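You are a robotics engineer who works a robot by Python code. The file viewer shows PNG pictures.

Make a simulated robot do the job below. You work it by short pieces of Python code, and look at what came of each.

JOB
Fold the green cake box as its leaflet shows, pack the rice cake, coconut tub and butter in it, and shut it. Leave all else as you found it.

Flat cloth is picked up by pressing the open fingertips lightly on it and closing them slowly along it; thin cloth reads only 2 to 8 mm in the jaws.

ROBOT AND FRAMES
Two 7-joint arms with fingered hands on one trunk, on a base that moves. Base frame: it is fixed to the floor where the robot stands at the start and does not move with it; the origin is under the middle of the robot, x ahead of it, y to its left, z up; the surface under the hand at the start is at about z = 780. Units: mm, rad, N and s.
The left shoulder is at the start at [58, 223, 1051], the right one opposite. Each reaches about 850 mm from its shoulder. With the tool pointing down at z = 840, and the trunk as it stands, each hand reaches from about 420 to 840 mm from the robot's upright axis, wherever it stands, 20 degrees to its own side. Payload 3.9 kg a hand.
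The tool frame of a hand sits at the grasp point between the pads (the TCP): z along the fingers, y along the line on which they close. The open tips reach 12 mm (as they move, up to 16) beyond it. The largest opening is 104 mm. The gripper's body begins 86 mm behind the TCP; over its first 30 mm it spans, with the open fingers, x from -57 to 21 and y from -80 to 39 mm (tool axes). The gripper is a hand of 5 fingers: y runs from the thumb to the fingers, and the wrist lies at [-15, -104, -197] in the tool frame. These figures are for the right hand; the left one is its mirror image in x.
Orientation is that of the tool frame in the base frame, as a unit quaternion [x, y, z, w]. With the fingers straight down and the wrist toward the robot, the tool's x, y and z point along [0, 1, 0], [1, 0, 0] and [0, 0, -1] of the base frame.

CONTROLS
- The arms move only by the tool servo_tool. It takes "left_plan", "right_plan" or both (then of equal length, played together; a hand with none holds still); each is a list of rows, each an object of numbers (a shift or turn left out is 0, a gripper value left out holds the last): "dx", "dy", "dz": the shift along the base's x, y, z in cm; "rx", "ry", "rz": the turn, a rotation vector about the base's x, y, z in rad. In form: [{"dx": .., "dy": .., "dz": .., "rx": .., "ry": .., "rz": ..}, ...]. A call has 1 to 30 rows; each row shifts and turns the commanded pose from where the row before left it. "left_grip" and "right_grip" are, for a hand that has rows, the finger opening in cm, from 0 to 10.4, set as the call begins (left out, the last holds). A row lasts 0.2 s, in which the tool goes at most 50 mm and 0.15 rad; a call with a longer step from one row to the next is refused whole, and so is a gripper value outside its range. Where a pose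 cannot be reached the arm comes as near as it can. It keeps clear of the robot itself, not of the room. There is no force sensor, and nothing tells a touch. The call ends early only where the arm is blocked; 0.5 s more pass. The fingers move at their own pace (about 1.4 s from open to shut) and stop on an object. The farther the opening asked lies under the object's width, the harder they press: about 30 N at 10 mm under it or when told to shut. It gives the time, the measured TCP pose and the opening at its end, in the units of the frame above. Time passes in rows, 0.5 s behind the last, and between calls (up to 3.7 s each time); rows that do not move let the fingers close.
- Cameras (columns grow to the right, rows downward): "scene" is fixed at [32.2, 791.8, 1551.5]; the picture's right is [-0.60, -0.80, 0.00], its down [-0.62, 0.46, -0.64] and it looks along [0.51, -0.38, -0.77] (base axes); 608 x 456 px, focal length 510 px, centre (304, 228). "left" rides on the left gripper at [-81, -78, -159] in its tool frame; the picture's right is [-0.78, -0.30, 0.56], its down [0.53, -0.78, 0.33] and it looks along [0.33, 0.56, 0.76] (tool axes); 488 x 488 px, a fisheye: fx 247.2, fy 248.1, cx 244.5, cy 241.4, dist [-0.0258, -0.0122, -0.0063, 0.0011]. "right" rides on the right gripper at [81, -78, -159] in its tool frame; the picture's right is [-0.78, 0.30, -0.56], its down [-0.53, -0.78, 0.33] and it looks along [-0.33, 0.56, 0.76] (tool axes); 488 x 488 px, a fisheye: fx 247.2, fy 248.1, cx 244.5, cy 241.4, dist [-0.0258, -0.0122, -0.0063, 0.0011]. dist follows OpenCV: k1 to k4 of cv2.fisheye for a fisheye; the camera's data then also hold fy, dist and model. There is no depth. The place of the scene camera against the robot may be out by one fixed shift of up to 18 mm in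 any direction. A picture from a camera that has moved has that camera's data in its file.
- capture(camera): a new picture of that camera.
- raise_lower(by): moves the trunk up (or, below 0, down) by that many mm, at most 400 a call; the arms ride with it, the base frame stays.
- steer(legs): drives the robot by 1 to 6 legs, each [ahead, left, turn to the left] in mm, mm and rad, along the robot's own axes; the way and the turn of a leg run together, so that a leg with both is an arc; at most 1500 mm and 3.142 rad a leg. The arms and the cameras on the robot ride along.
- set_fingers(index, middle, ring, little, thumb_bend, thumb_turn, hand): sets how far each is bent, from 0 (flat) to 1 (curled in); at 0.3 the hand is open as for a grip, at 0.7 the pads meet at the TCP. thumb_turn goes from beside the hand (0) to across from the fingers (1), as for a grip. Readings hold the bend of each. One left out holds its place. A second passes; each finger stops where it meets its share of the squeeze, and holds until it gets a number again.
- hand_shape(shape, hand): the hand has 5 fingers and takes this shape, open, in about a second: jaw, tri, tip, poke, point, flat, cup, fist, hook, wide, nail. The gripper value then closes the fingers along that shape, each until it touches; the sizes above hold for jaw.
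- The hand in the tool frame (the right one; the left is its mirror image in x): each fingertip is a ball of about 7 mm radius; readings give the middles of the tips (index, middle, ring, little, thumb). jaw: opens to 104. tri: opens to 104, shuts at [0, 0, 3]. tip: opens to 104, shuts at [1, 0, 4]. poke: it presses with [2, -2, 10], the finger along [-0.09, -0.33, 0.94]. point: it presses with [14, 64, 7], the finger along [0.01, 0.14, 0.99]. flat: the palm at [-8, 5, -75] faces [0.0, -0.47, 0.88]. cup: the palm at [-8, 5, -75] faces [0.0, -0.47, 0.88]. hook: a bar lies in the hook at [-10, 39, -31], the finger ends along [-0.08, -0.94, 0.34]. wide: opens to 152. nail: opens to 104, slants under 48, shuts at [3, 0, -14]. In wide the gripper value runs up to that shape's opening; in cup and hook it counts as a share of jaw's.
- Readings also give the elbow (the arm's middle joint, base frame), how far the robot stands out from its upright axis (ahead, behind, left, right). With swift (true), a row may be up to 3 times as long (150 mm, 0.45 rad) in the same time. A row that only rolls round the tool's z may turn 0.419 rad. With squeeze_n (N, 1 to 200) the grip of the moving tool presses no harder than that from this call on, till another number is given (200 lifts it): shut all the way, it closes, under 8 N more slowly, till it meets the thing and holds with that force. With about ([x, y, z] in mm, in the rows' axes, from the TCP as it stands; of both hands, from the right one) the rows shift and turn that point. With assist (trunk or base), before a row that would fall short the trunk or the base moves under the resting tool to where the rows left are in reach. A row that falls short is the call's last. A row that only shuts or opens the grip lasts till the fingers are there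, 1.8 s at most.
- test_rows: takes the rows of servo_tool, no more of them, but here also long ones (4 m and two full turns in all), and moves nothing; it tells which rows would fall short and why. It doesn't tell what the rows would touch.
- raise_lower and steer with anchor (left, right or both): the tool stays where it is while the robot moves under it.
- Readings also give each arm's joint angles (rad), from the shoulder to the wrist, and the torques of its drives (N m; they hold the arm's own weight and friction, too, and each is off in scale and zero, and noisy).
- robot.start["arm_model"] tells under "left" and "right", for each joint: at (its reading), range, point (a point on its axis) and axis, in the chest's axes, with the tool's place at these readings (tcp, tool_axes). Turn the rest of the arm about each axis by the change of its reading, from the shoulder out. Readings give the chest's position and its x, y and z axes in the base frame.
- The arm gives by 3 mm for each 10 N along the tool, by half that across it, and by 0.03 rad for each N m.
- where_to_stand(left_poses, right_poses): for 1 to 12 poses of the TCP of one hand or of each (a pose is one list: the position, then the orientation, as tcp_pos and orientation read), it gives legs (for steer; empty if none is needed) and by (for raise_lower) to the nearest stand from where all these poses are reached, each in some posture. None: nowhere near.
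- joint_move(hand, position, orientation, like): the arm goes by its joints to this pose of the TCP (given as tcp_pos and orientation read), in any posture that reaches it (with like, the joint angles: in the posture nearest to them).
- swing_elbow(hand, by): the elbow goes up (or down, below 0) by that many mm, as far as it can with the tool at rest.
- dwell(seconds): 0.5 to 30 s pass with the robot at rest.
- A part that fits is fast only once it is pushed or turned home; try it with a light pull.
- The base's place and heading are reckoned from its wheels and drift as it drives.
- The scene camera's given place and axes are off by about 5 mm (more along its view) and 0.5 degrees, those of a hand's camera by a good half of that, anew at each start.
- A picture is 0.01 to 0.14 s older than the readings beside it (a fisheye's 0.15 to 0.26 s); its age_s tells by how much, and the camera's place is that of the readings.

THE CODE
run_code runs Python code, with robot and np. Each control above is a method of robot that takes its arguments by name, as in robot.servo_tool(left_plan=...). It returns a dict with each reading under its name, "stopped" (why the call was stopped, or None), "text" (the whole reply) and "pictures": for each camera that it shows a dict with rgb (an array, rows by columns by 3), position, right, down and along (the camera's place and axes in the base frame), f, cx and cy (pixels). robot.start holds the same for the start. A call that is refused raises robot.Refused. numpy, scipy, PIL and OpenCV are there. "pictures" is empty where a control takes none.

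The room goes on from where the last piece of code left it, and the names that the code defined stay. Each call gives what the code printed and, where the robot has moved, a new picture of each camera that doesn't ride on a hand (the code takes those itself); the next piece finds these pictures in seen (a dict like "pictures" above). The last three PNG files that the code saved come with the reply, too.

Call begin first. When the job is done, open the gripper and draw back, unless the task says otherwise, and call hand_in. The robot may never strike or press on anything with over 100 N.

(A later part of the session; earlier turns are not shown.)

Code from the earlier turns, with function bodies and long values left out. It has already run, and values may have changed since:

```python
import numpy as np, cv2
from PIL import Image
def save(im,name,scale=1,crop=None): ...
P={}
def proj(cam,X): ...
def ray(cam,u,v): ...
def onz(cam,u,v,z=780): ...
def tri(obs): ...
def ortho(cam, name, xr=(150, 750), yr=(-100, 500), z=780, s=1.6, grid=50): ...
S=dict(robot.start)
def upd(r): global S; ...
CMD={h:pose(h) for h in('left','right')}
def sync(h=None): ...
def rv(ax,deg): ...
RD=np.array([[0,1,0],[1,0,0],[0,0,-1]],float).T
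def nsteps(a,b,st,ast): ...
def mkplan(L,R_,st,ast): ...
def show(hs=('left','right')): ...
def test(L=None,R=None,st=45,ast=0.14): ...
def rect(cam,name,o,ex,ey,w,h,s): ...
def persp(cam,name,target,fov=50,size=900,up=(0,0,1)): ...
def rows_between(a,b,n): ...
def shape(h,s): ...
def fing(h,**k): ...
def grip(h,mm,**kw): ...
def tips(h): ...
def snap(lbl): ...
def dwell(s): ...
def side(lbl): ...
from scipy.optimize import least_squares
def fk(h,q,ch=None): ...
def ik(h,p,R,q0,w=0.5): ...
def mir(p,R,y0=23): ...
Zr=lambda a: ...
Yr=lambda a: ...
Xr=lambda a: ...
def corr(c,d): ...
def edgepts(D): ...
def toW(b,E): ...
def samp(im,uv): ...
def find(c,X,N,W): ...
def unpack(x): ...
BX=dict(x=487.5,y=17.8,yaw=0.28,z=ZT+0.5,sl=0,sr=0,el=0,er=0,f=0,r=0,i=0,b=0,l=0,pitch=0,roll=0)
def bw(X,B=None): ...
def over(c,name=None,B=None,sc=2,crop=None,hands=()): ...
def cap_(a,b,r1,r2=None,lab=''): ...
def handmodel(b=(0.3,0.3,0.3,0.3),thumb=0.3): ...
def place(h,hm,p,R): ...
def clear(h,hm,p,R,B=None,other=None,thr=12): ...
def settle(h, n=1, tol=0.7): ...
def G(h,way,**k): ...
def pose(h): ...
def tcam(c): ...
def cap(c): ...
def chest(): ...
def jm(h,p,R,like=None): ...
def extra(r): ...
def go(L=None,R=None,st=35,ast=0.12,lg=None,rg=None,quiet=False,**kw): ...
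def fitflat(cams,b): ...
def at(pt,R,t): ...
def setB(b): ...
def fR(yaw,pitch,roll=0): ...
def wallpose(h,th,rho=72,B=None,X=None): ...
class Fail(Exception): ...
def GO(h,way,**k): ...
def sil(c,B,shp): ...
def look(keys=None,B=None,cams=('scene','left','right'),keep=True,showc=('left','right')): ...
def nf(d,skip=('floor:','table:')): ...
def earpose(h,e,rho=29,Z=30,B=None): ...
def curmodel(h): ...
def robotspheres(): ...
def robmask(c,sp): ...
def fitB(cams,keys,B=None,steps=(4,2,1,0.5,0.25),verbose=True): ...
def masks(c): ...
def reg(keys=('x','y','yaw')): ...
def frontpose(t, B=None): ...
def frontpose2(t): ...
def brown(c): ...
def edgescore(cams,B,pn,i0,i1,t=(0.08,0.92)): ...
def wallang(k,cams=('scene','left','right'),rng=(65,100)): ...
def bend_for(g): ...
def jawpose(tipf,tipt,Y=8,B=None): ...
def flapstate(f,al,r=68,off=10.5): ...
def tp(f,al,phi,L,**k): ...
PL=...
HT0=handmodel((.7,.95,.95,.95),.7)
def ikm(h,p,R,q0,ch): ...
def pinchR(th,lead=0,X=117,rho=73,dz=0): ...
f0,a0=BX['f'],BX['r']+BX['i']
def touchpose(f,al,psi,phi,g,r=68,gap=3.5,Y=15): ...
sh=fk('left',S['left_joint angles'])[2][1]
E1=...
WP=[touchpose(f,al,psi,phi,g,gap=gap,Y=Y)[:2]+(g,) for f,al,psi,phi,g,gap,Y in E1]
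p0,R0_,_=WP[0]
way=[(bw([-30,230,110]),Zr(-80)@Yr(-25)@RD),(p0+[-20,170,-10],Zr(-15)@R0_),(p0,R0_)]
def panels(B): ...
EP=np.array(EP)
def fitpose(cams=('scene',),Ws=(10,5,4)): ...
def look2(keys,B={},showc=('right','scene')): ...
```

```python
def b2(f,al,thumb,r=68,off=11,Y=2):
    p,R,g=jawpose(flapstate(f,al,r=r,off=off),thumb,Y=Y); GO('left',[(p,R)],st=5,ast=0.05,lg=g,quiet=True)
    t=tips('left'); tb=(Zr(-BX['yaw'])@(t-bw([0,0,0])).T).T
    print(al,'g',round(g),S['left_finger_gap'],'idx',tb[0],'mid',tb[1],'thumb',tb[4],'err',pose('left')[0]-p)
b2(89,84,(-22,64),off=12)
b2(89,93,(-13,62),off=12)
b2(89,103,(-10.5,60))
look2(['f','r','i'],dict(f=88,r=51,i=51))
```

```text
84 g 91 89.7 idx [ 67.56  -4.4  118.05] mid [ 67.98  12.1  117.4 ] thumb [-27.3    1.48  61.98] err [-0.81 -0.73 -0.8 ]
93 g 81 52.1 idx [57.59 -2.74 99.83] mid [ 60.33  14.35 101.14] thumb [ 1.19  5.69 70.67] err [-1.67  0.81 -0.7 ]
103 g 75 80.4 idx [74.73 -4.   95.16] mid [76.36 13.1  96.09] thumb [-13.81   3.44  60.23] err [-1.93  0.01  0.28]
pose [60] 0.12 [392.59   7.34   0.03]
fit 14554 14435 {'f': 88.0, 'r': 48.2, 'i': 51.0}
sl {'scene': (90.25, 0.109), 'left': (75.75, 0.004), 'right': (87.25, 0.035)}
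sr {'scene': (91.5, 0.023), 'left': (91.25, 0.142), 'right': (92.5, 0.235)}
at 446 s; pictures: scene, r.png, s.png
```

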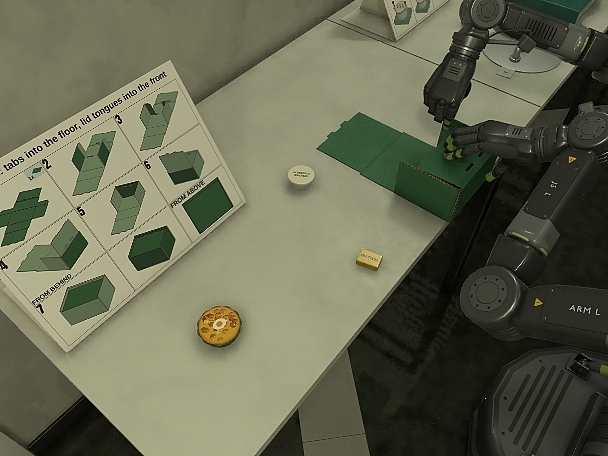

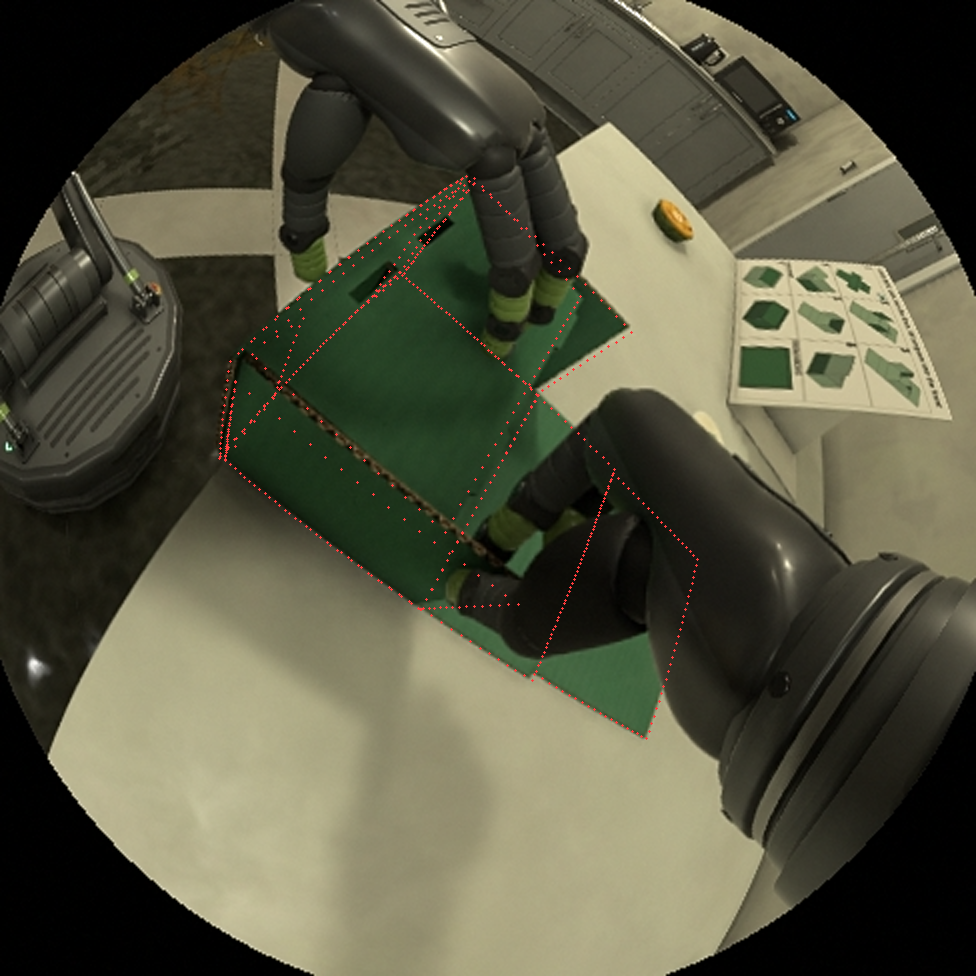

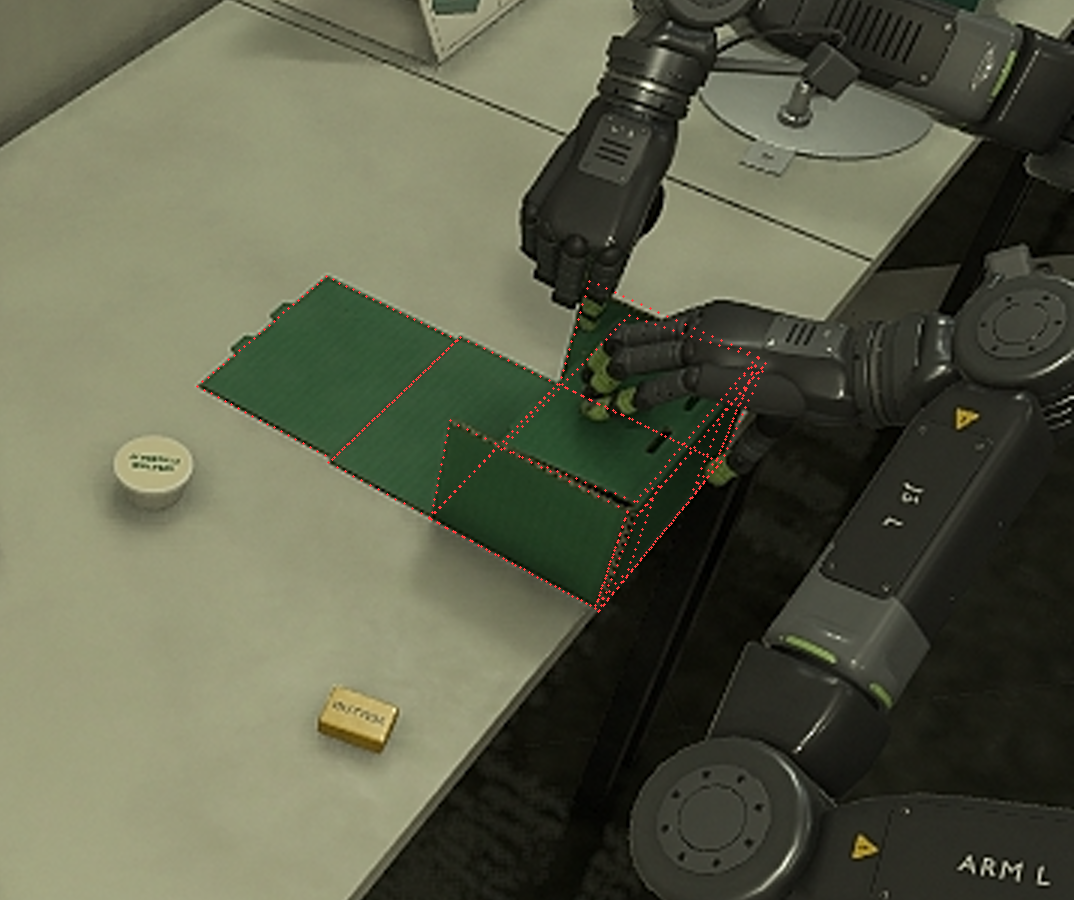

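```python
def tb(h='left'): return (Zr(-BX['yaw'])@(tips(h)-bw([0,0,0])).T).T
print(tb()[[0,1,2,4]],S['left_bend'])
def b3(f,al,thumb,r=68,off=10,Y=-8,dg=0):
    p,R,g=jawpose(flapstate(f,al,r=r,off=off),thumb,Y=Y); GO('left',[(p,R)],st=5,ast=0.05,quiet=True)
    b=bend_for(g+dg); fing('left',index=b,middle=b,ring=b,little=b,thumb_bend=b,thumb_turn=1)
    t=tb(); print(al,'g',round(g),'b',round(b,2),S['left_finger_gap'],'idx',t[0],'mid',t[1],'thumb',t[4],'err',pose('left')[0]-p)
b3(89,106,(-12,60),off=11)
b3(89,115,(-10,58))
look2(['f','r','i'],dict(f=88,r=56,i=56))
```

```text
[[ 64.06  -5.5   95.16]
 [ 63.43  11.66  96.09]
 [ 57.53  27.23  97.07]
 [-24.68  -9.8   60.23]] [0.38, 0.36, 0.39, 0.41, 0.41, 0.99]
106 g 75 b 0.41 76.4 idx [ 72.39 -14.63  91.28] mid [72.58  3.27 89.7 ] thumb [-13.81  -8.43  59.16] err [-0.33 -0.64 -0.1 ]
115 g 68 b 0.44 69.9 idx [ 69.63 -14.73  79.64] mid [68.14  2.17 79.58] thumb [-11.44  -7.05  60.92] err [-1.04 -0.55  1.41]
pose [61] 0.12 [393.63   7.87  -0.06]
fit 20975 19987 {'f': 86.8, 'r': 59.0, 'i': 56.0}
sl {'scene': (90.0, 0.084), 'left': (93.25, 0.005), 'right': (87.25, 0.029)}
sr {'scene': (91.0, 0.019), 'left': (90.75, 0.12), 'right': (92.0, 0.236)}
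at 450 s; pictures: scene, r.png, s.png
```

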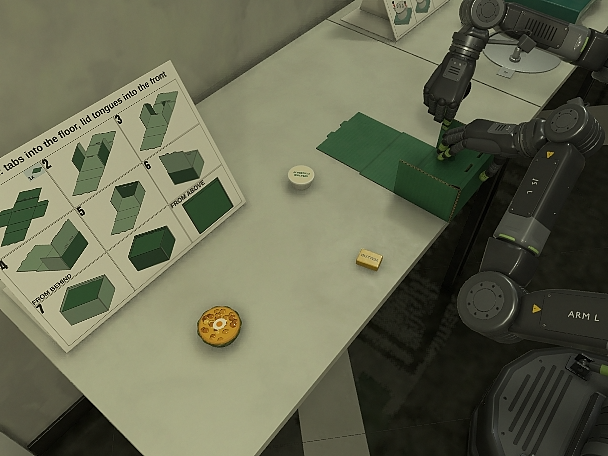

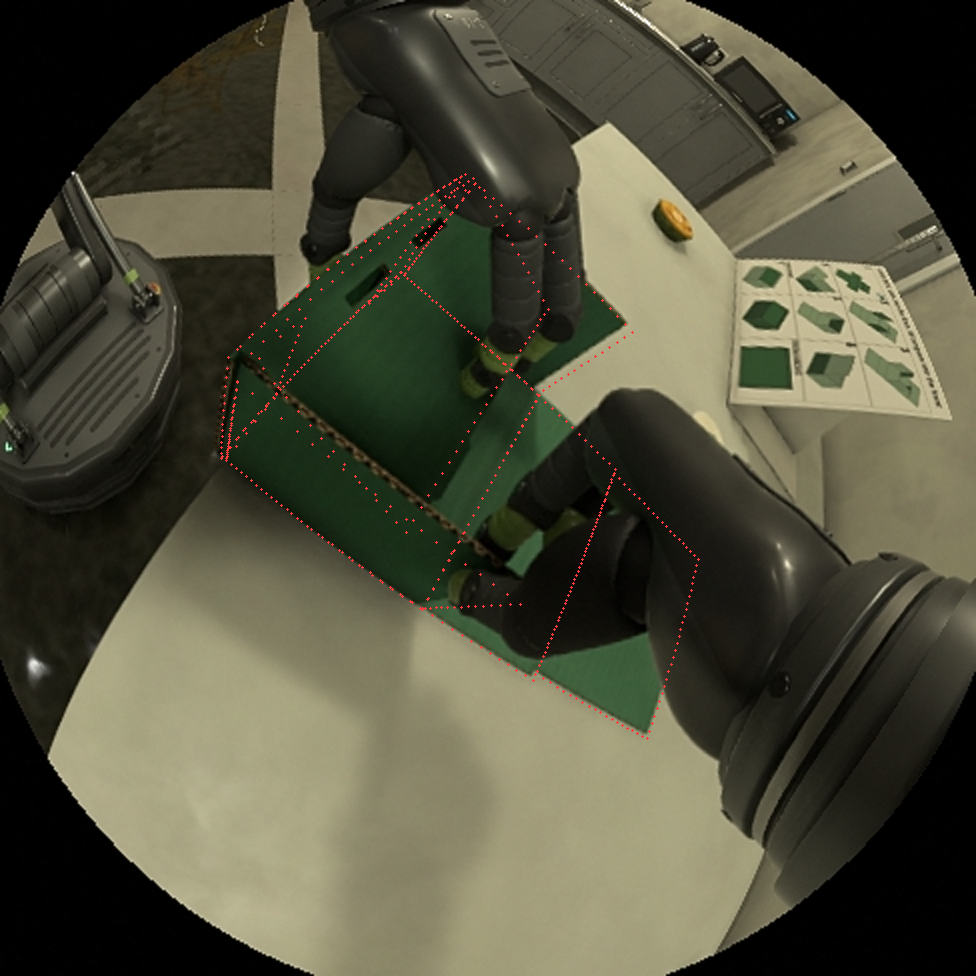

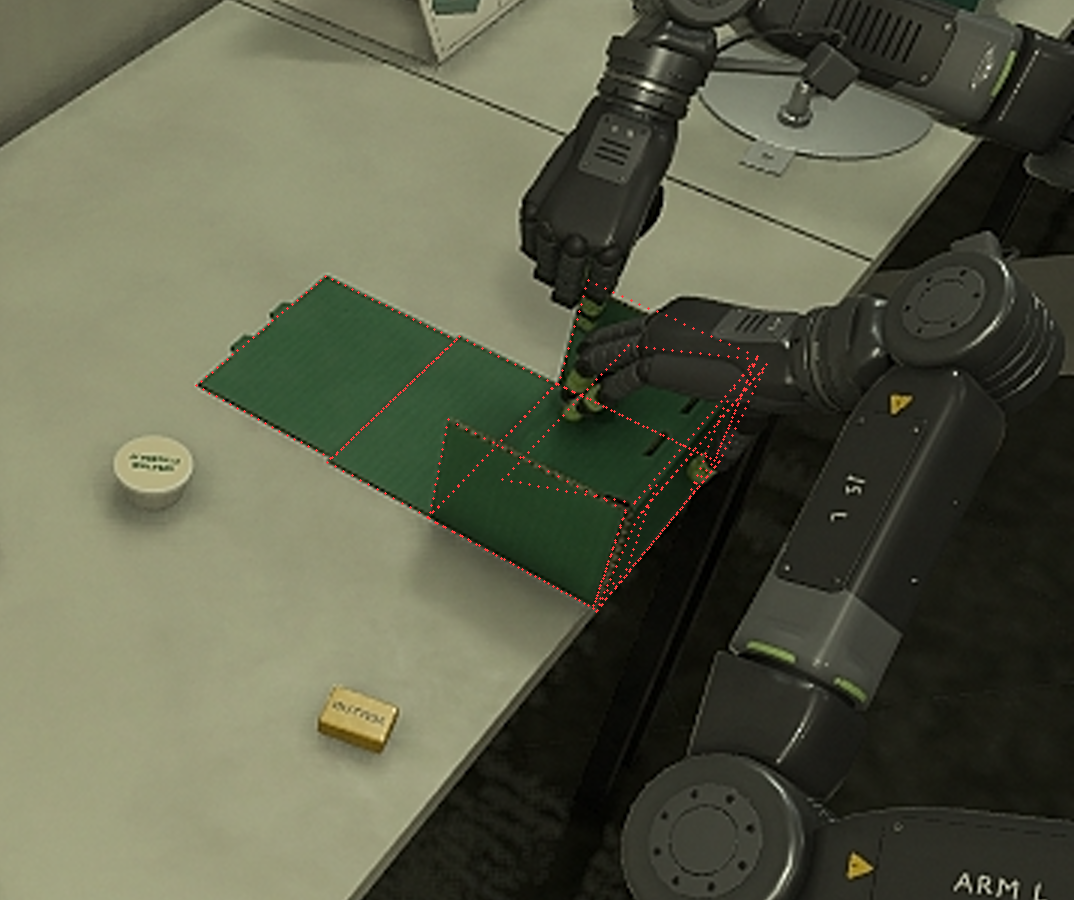

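```python
b3(89,124,(-10.5,55),off=9.5)
b3(89,133,(-10.5,52),off=9)
b3(89,142,(-10.5,48),off=9,r=67)
b3(89,151,(-10.5,45),off=9,r=65)
look2(['f','r','i'],dict(f=88,r=74,i=74))
```

```text
124 g 63 b 0.46 68.3 idx [ 68.73 -15.52  69.75] mid [68.    0.78 69.76] thumb [-13.13  -7.12  57.85] err [ 1.1  -1.27  2.16]
133 g 57 b 0.48 58.8 idx [ 61.3  -15.19  55.67] mid [60.79  1.51 56.4 ] thumb [-12.45  -8.22  52.71] err [-0.95 -1.72  0.16]
142 g 50 b 0.51 45.9 idx [ 50.36 -15.49  49.43] mid [52.67 -0.2  48.54] thumb [-10.31  -9.69  50.24] err [-0.66 -2.19  1.31]
151 g 41 b 0.54 42.0 idx [ 44.14 -16.08  43.87] mid [43.86  1.42 42.78] thumb [-11.95  -9.57  46.97] err [ 0.11 -2.18  1.48]
pose [61] 0.12 [393.6    7.45   0.22]
fit 18554 18247 {'f': 87.2, 'r': 74.0, 'i': 74.0}
sl {'scene': (90.5, 0.098), 'left': (86.25, 0.006), 'right': (87.25, 0.043)}
sr {'scene': (90.5, 0.023), 'left': (91.0, 0.143), 'right': (92.0, 0.237)}
at 459 s; pictures: scene, r.png, s.png
```

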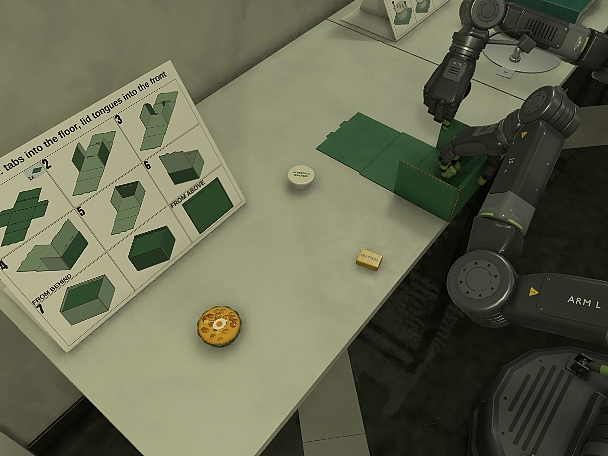

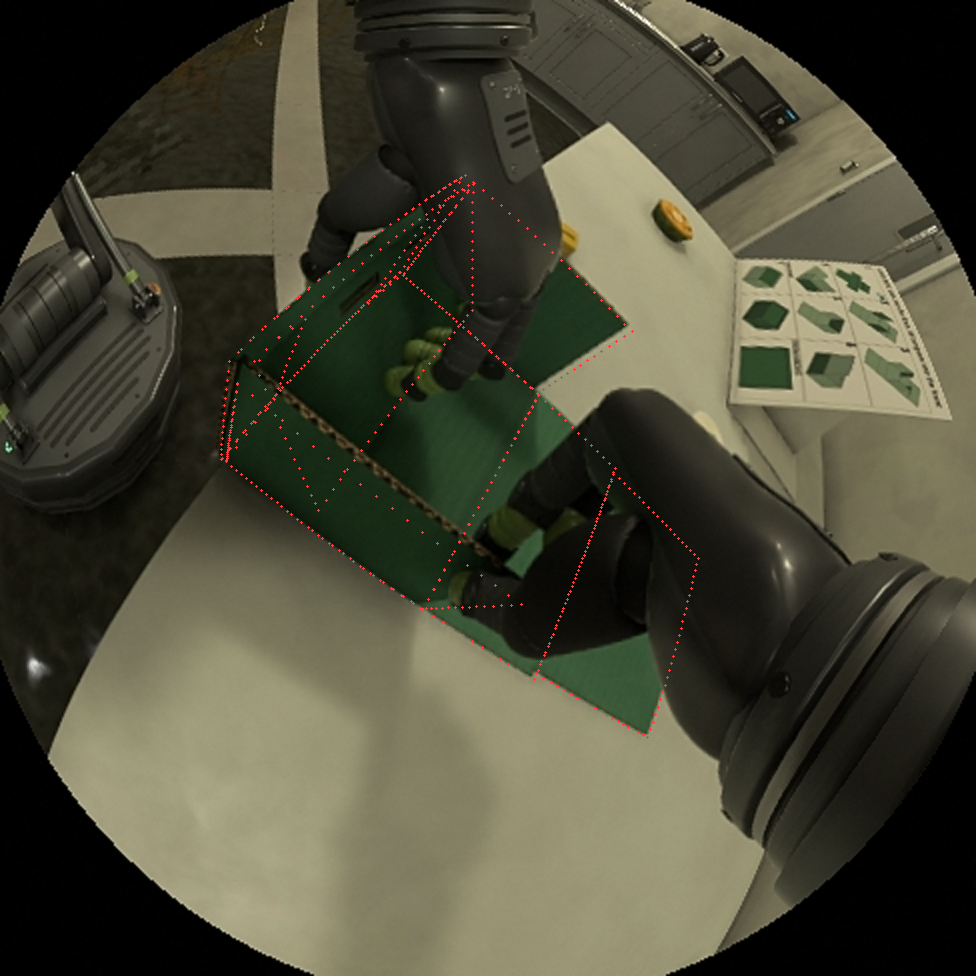

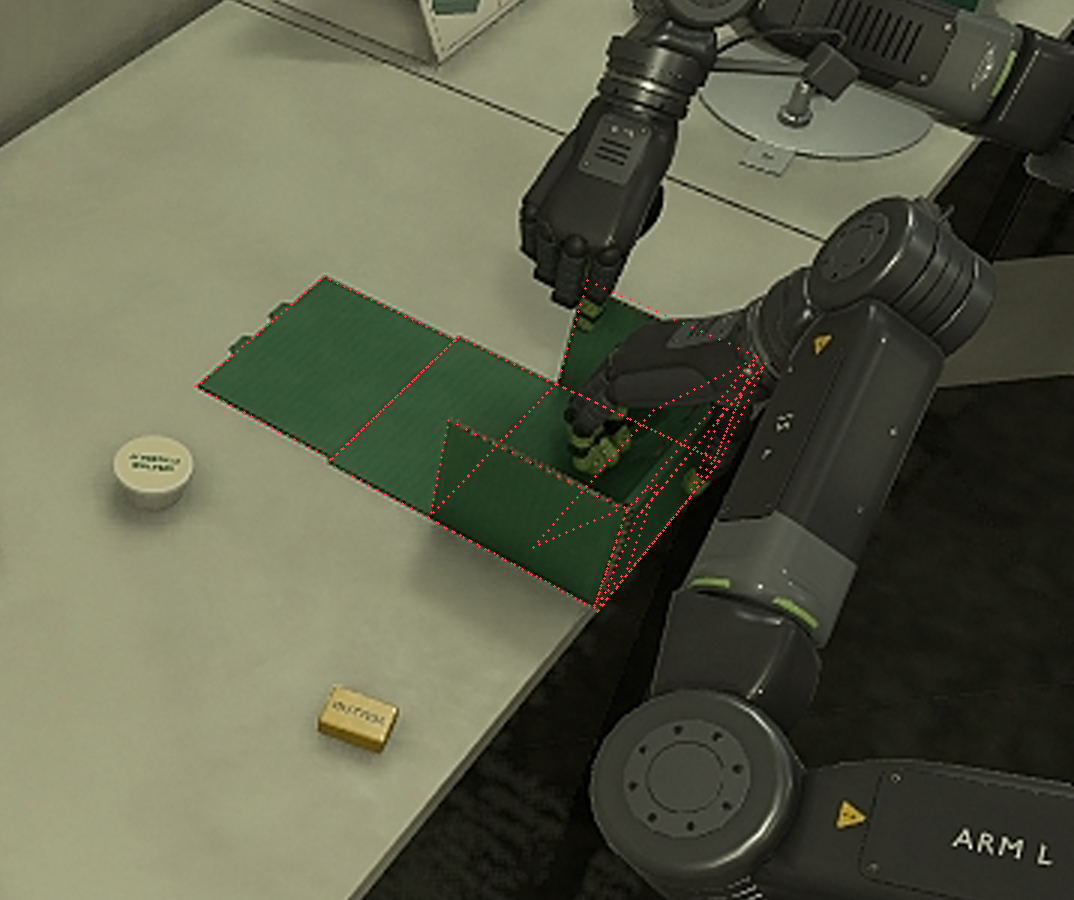

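```python
b3(89,160,(-10.5,42),off=9,r=62)
b3(89,168,(-10.5,39),off=9,r=60)
b3(89,175,(-10.5,37),off=9,r=58)
b3(90,181,(-10.5,36),off=8,r=57)
print(np.array(S['left_joint torques']))
look2(['f'],dict(f=89,r=88,i=88),showc=('right','left','scene'))
```

```text
160 g 32 b 0.58 33.6 idx [ 33.58 -15.1   39.06] mid [34.86  2.2  39.16] thumb [-13.32  -8.91  43.44] err [-2.46 -0.03  0.09]
168 g 23 b 0.61 26.7 idx [ 24.88 -14.37  35.76] mid [24.78  2.83 36.29] thumb [-16.69  -7.4   38.82] err [-2.9  -0.31 -0.56]
175 g 16 b 0.64 20.4 idx [ 19.97 -14.91  34.7 ] mid [18.01  2.79 35.48] thumb [-15.62  -9.46  35.37] err [-1.28 -0.4  -1.19]
181 g 10 b 0.66 18.9 idx [ 15.48 -16.32  35.55] mid [14.81  1.48 34.55] thumb [-17.18  -9.03  37.11] err [-1.17 -1.58  2.05]
[10.84 -0.14  4.65  2.58 -0.1  -0.44 -0.12]
pose [61] 0.12 [388.03  -0.33   3.85]
fit 20057 18802 {'f': 86.8}
sl {'scene': (91.0, 0.084), 'left': (88.75, 0.006), 'right': (87.75, 0.054)}
sr {'scene': (90.5, 0.034), 'left': (91.5, 0.143), 'right': (92.0, 0.236)}
at 466 s; pictures: scene, r.png, l.png, s.png
```

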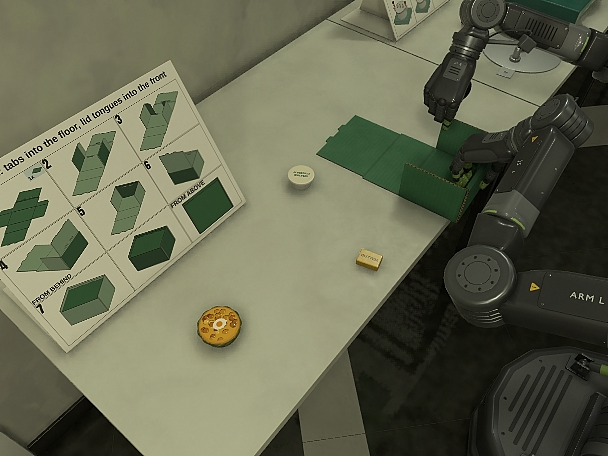

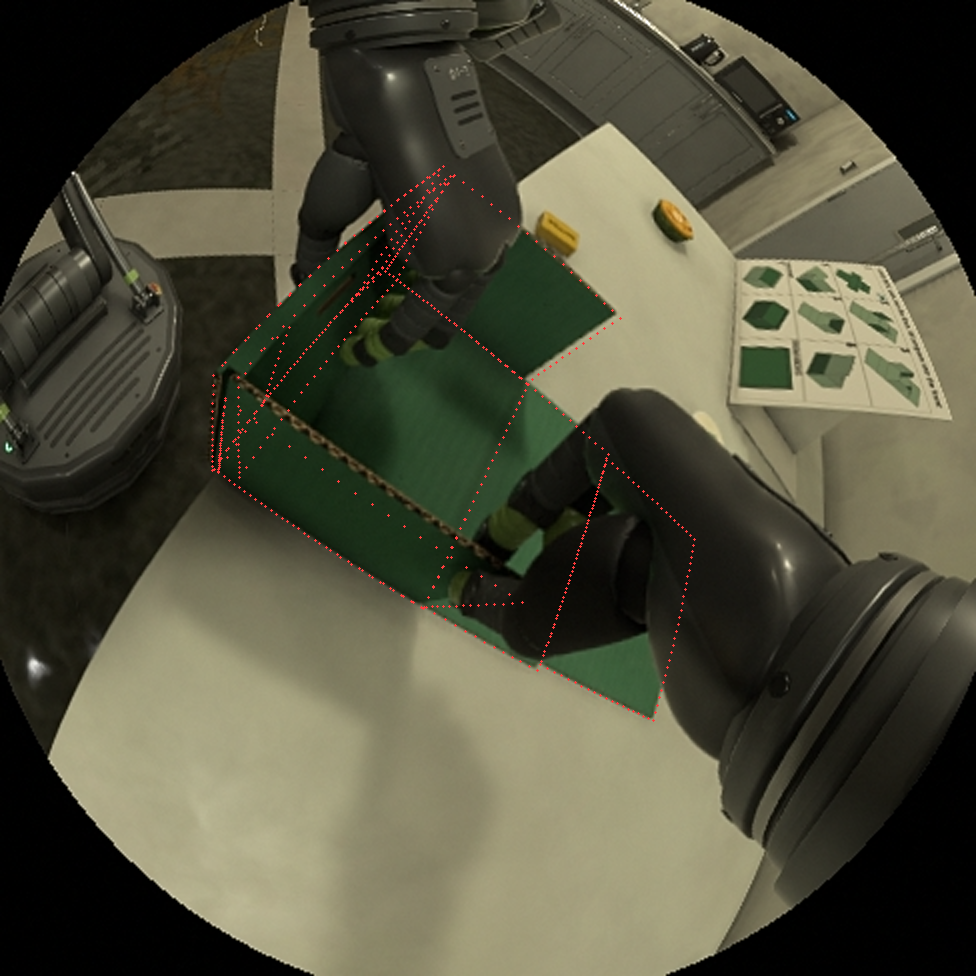

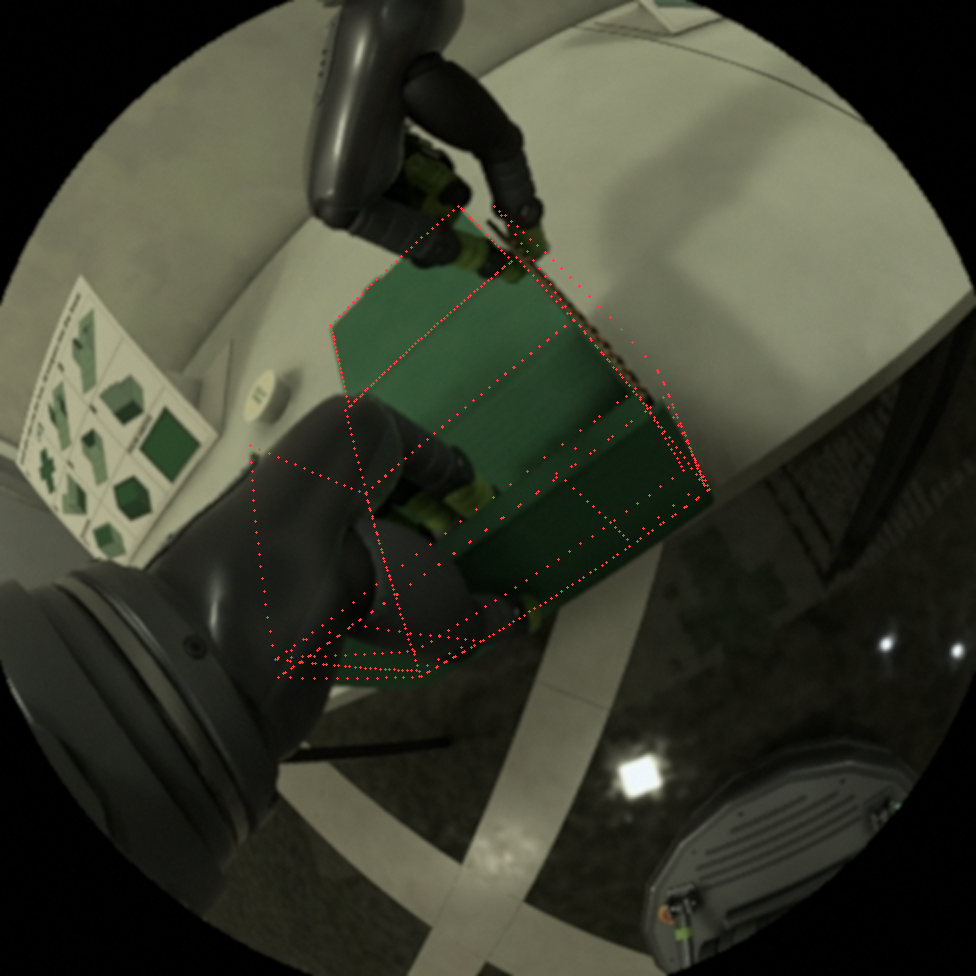

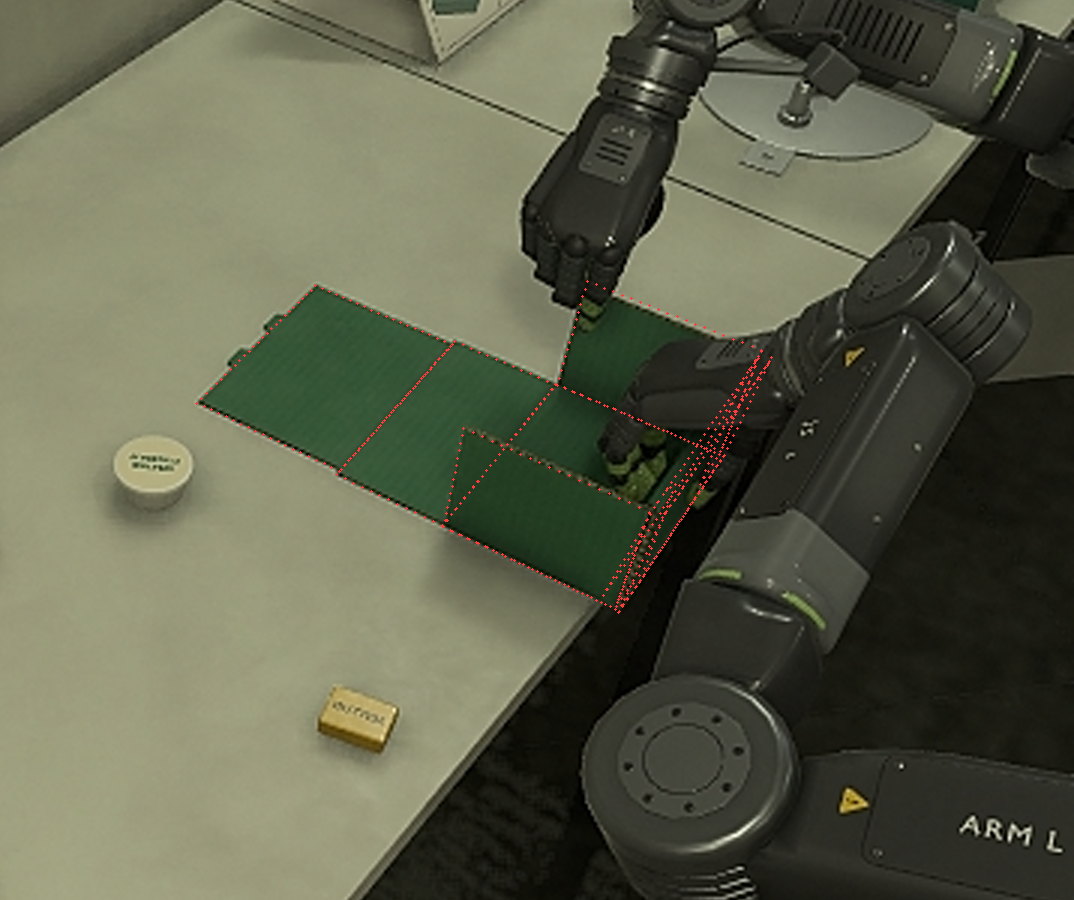

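```python
grip('left',0,squeeze_n=15); dwell(0.7)
print(S['left_finger_gap'],tb()[[0,1,2,4]],np.array(S['left_joint torques']),S['left_bend'])
look2(['f'],dict(r=89,i=89),showc=())
def enh(c,crop,sc,gain=2.2,gam=0.6):
    a=(np.clip(c['rgb'].astype(float)/255*1.0,0,1)**gam*255*1.15).clip(0,255)[crop[1]:crop[3],crop[0]:crop[2]]
    return cv2.resize(a.astype(np.uint8),None,fx=sc,fy=sc,interpolation=cv2.INTER_CUBIC)
Image.fromarray(enh(P['right'],(90,60,330,320),4)).save('r.png'); Image.fromarray(enh(P['left'],(170,130,400,360),4)).save('l.png')
```

```text
5.2 [[ 18.23  -9.11  35.35]
 [ 19.2    8.36  35.74]
 [ 19.36  23.99  41.86]
 [-12.27  -0.67  35.76]] [11.18 -0.14  5.22  2.95 -0.21 -0.17 -0.1 ] [0.64, 0.65, 0.67, 0.71, 0.69, 1.0]
pose [61] 0.13 [388.03  -0.35   3.89]
fit 18116 18116 {'f': 86.8}
sl {'scene': (91.0, 0.084), 'left': (90.0, 0.004), 'right': (87.75, 0.054)}
sr {'scene': (90.25, 0.037), 'left': (91.0, 0.144), 'right': (92.0, 0.236)}
at 468 s; pictures: scene, r.png, l.png
```

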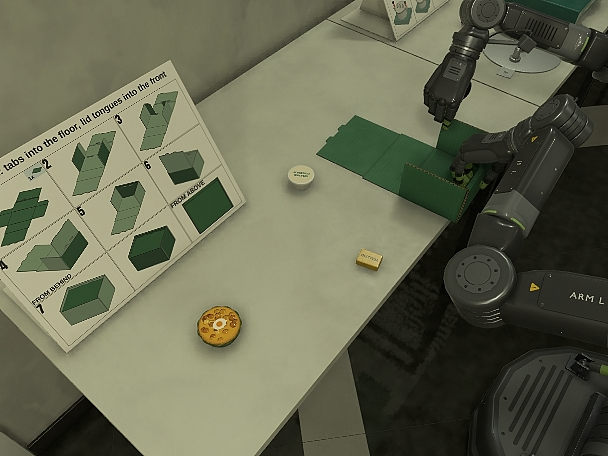

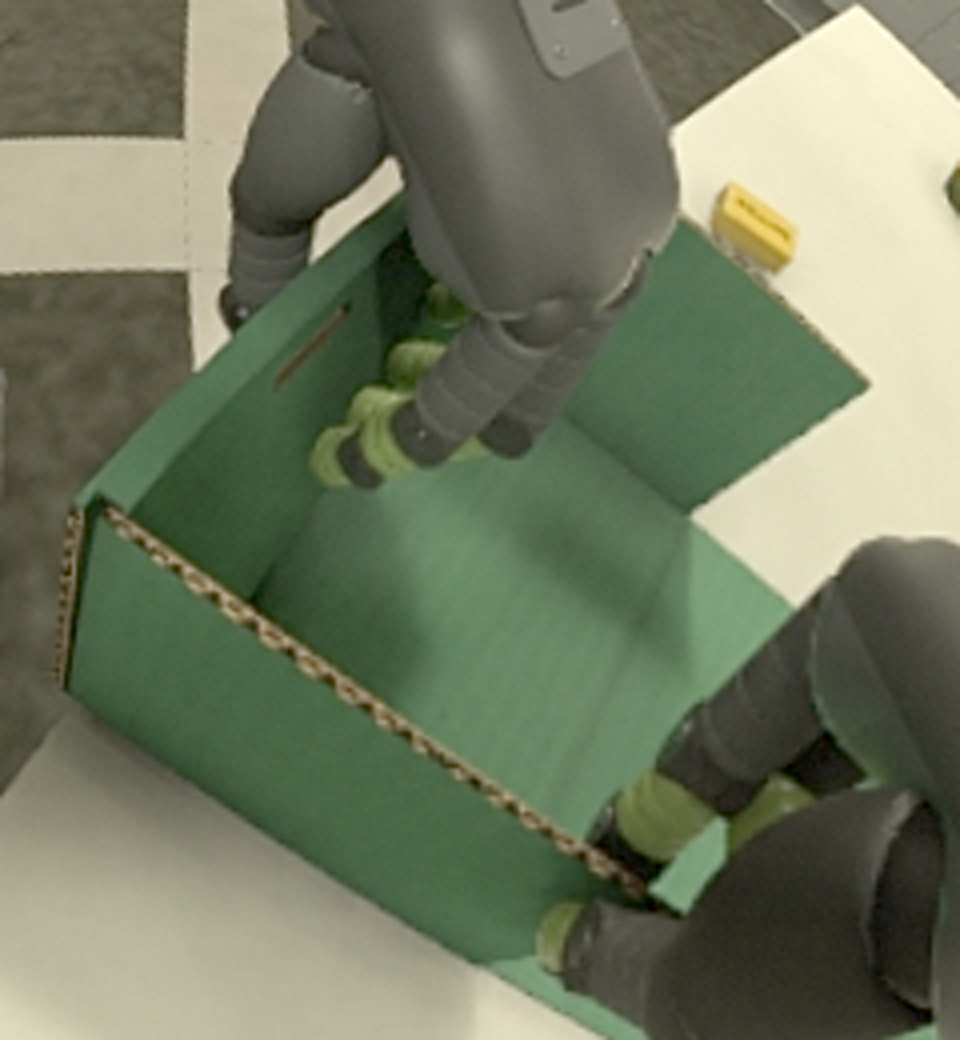

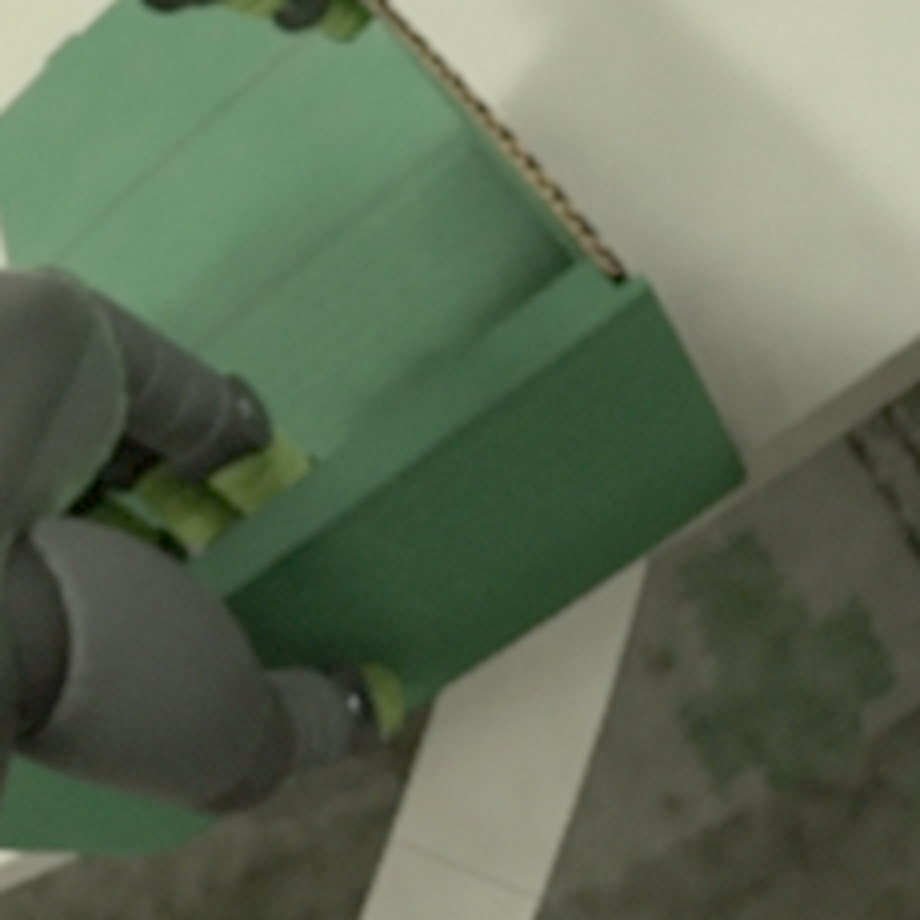

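```python
def tobox(p): return Zr(-BX['yaw'])@(np.array(p)-bw([0,0,0]))
c=P['right']
for u,v in[(255,597),(290,545),(322,495),(66,686),(470,962)]:
    print(tobox(onz(c,90+(u+.5)/4-.5,60+(v+.5)/4-.5,782)))
grip('left',0,squeeze_n=30); dwell(1)
print(S['left_finger_gap'],tb()[[0,1,2,4]],S['left_bend'],S['left_fingertips'])
cap('right');cap('left')
Image.fromarray(enh(P['right'],(90,60,330,320),4)).save('r.png')
```

```text
[ 24.69 -34.8    1.2 ]
[ 23.9  -15.89   1.2 ]
[22.41  3.26  1.2 ]
[ -1.9  -84.64   1.2 ]
[122.85 -85.85   1.2 ]
3.1 [[11.46 -5.29 37.19]
 [12.81  8.45 37.03]
 [14.39 23.97 40.46]
 [-6.29  0.77 36.57]] [0.7, 0.7, 0.7, 0.71, 0.68, 1.0] [[-3.3, 7.8, 2.7], [10.5, 8.2, 2.9], [26.1, 8.6, -0.5], [41.5, 7.3, -13.5], [1.5, -10.3, 3.8]]
at 470 s; pictures: scene, r.png
```

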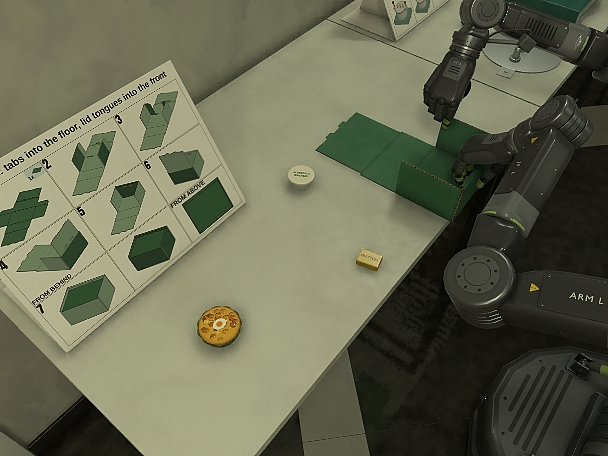

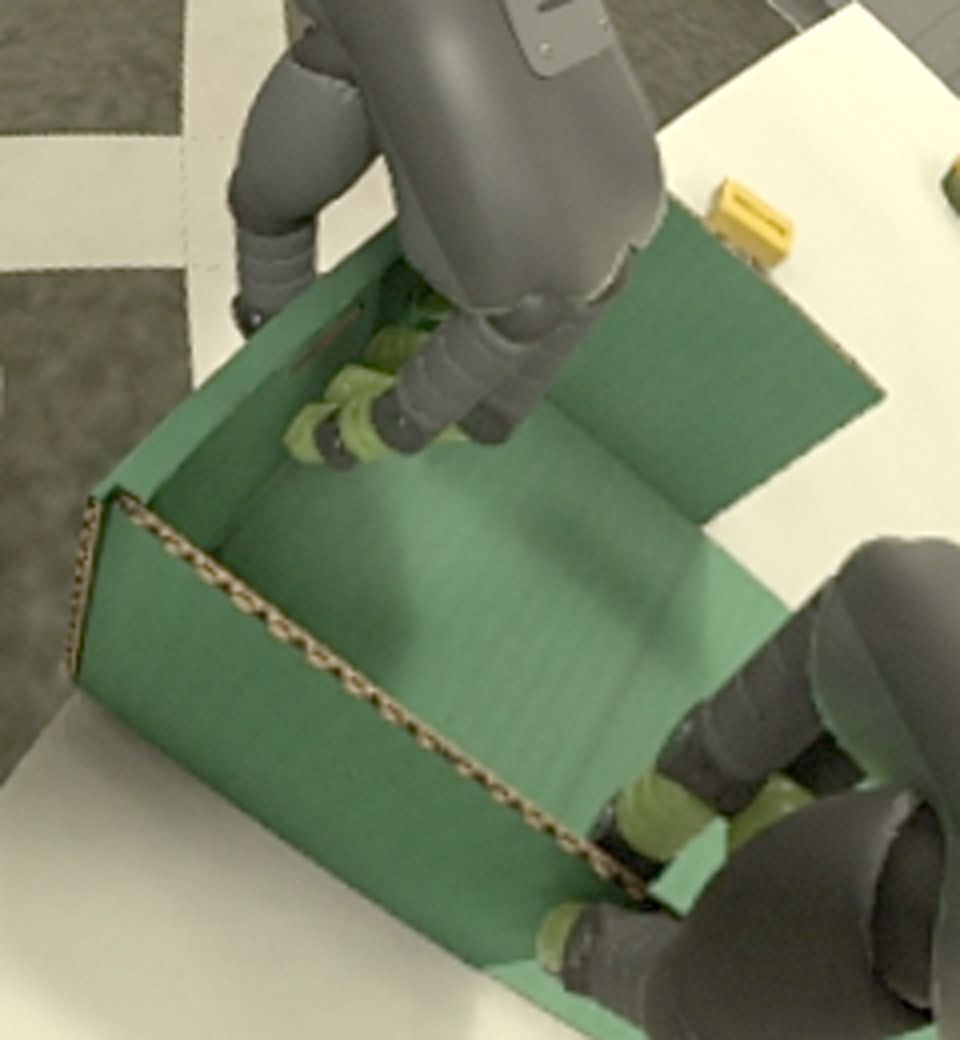

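```python
cap('scene'); fitpose(); c=P['right']
for u,v in[(218,552),(285,465)]:
    print(tobox(onz(c,90+(u+.5)/4-.5,60+(v+.5)/4-.5,782)))
fing('left',index=0.55,middle=0.55,ring=0.55,little=0.55,thumb_bend=0.66); dwell(1)
print(S['left_finger_gap'],tb()[[0,1,2,4]])
cap('right'); Image.fromarray(enh(P['right'],(90,60,330,320),4)).save('r.png')
```

```text
pose [61] 0.15 [394.16   1.74   1.87]
[  6.1  -32.73   1.2 ]
[4.22 1.87 1.2 ]
21.6 [[ 25.94  -8.27  34.69]
 [ 25.07   8.26  34.78]
 [ 26.42  23.42  37.8 ]
 [-11.41  -2.29  38.15]]
at 472 s; pictures: scene, r.png
```

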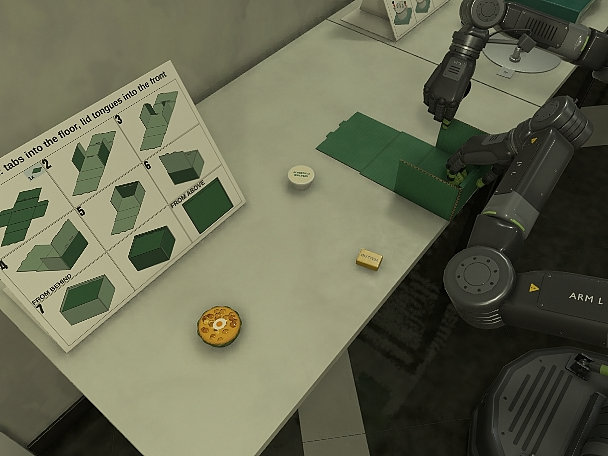

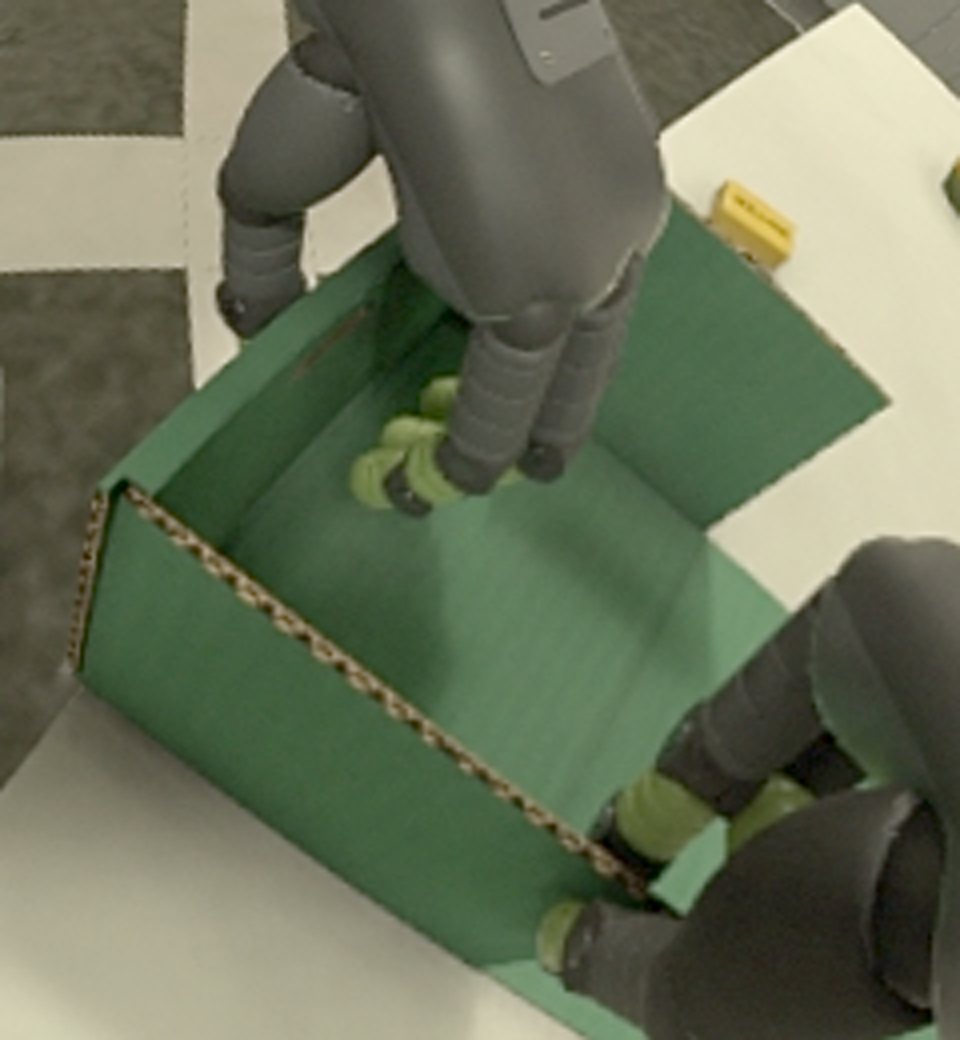

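```python
fing('left',thumb_bend=0.53); dwell(0.5)
p,R=CMD['left']; GO('left',[(p+[0,0,90],R)],st=15,quiet=True)
look2(['f'],dict(f=88,r=90,i=90),showc=())
grip('right',30); dwell(0.5)
p,R=CMD['right']; GO('right',[(p+[0,0,45],R)],st=12,quiet=True)
GO('left',[([420,200,930],Zr(-60)@RD)],quiet=True)
GO('right',[([545,-130,900],Zr(100)@RD)],quiet=True)
look2(['f'],showc=('right','left','scene'))
```

```text
pose [61] 0.13 [387.22  -2.23   4.68]
fit 14262 14086 {'f': 87.8}
sl {'scene': (89.25, 0.079), 'left': (65.0, 0.01), 'right': (86.0, 0.067)}
sr {'scene': (90.75, 0.03), 'left': (90.5, 0.115), 'right': (92.75, 0.203)}
pose [52] 0.14 [387.47  -4.06   4.85]
fit 13341 13270 {'f': 88.2}
sl {'scene': (84.0, 0.008), 'left': (88.75, 0.133), 'right': (87.75, 0.067)}
sr {'scene': (90.25, 0.035), 'left': (89.5, 0.054), 'right': (91.25, 0.201)}
at 483 s; pictures: scene, r.png, l.png, s.png
```

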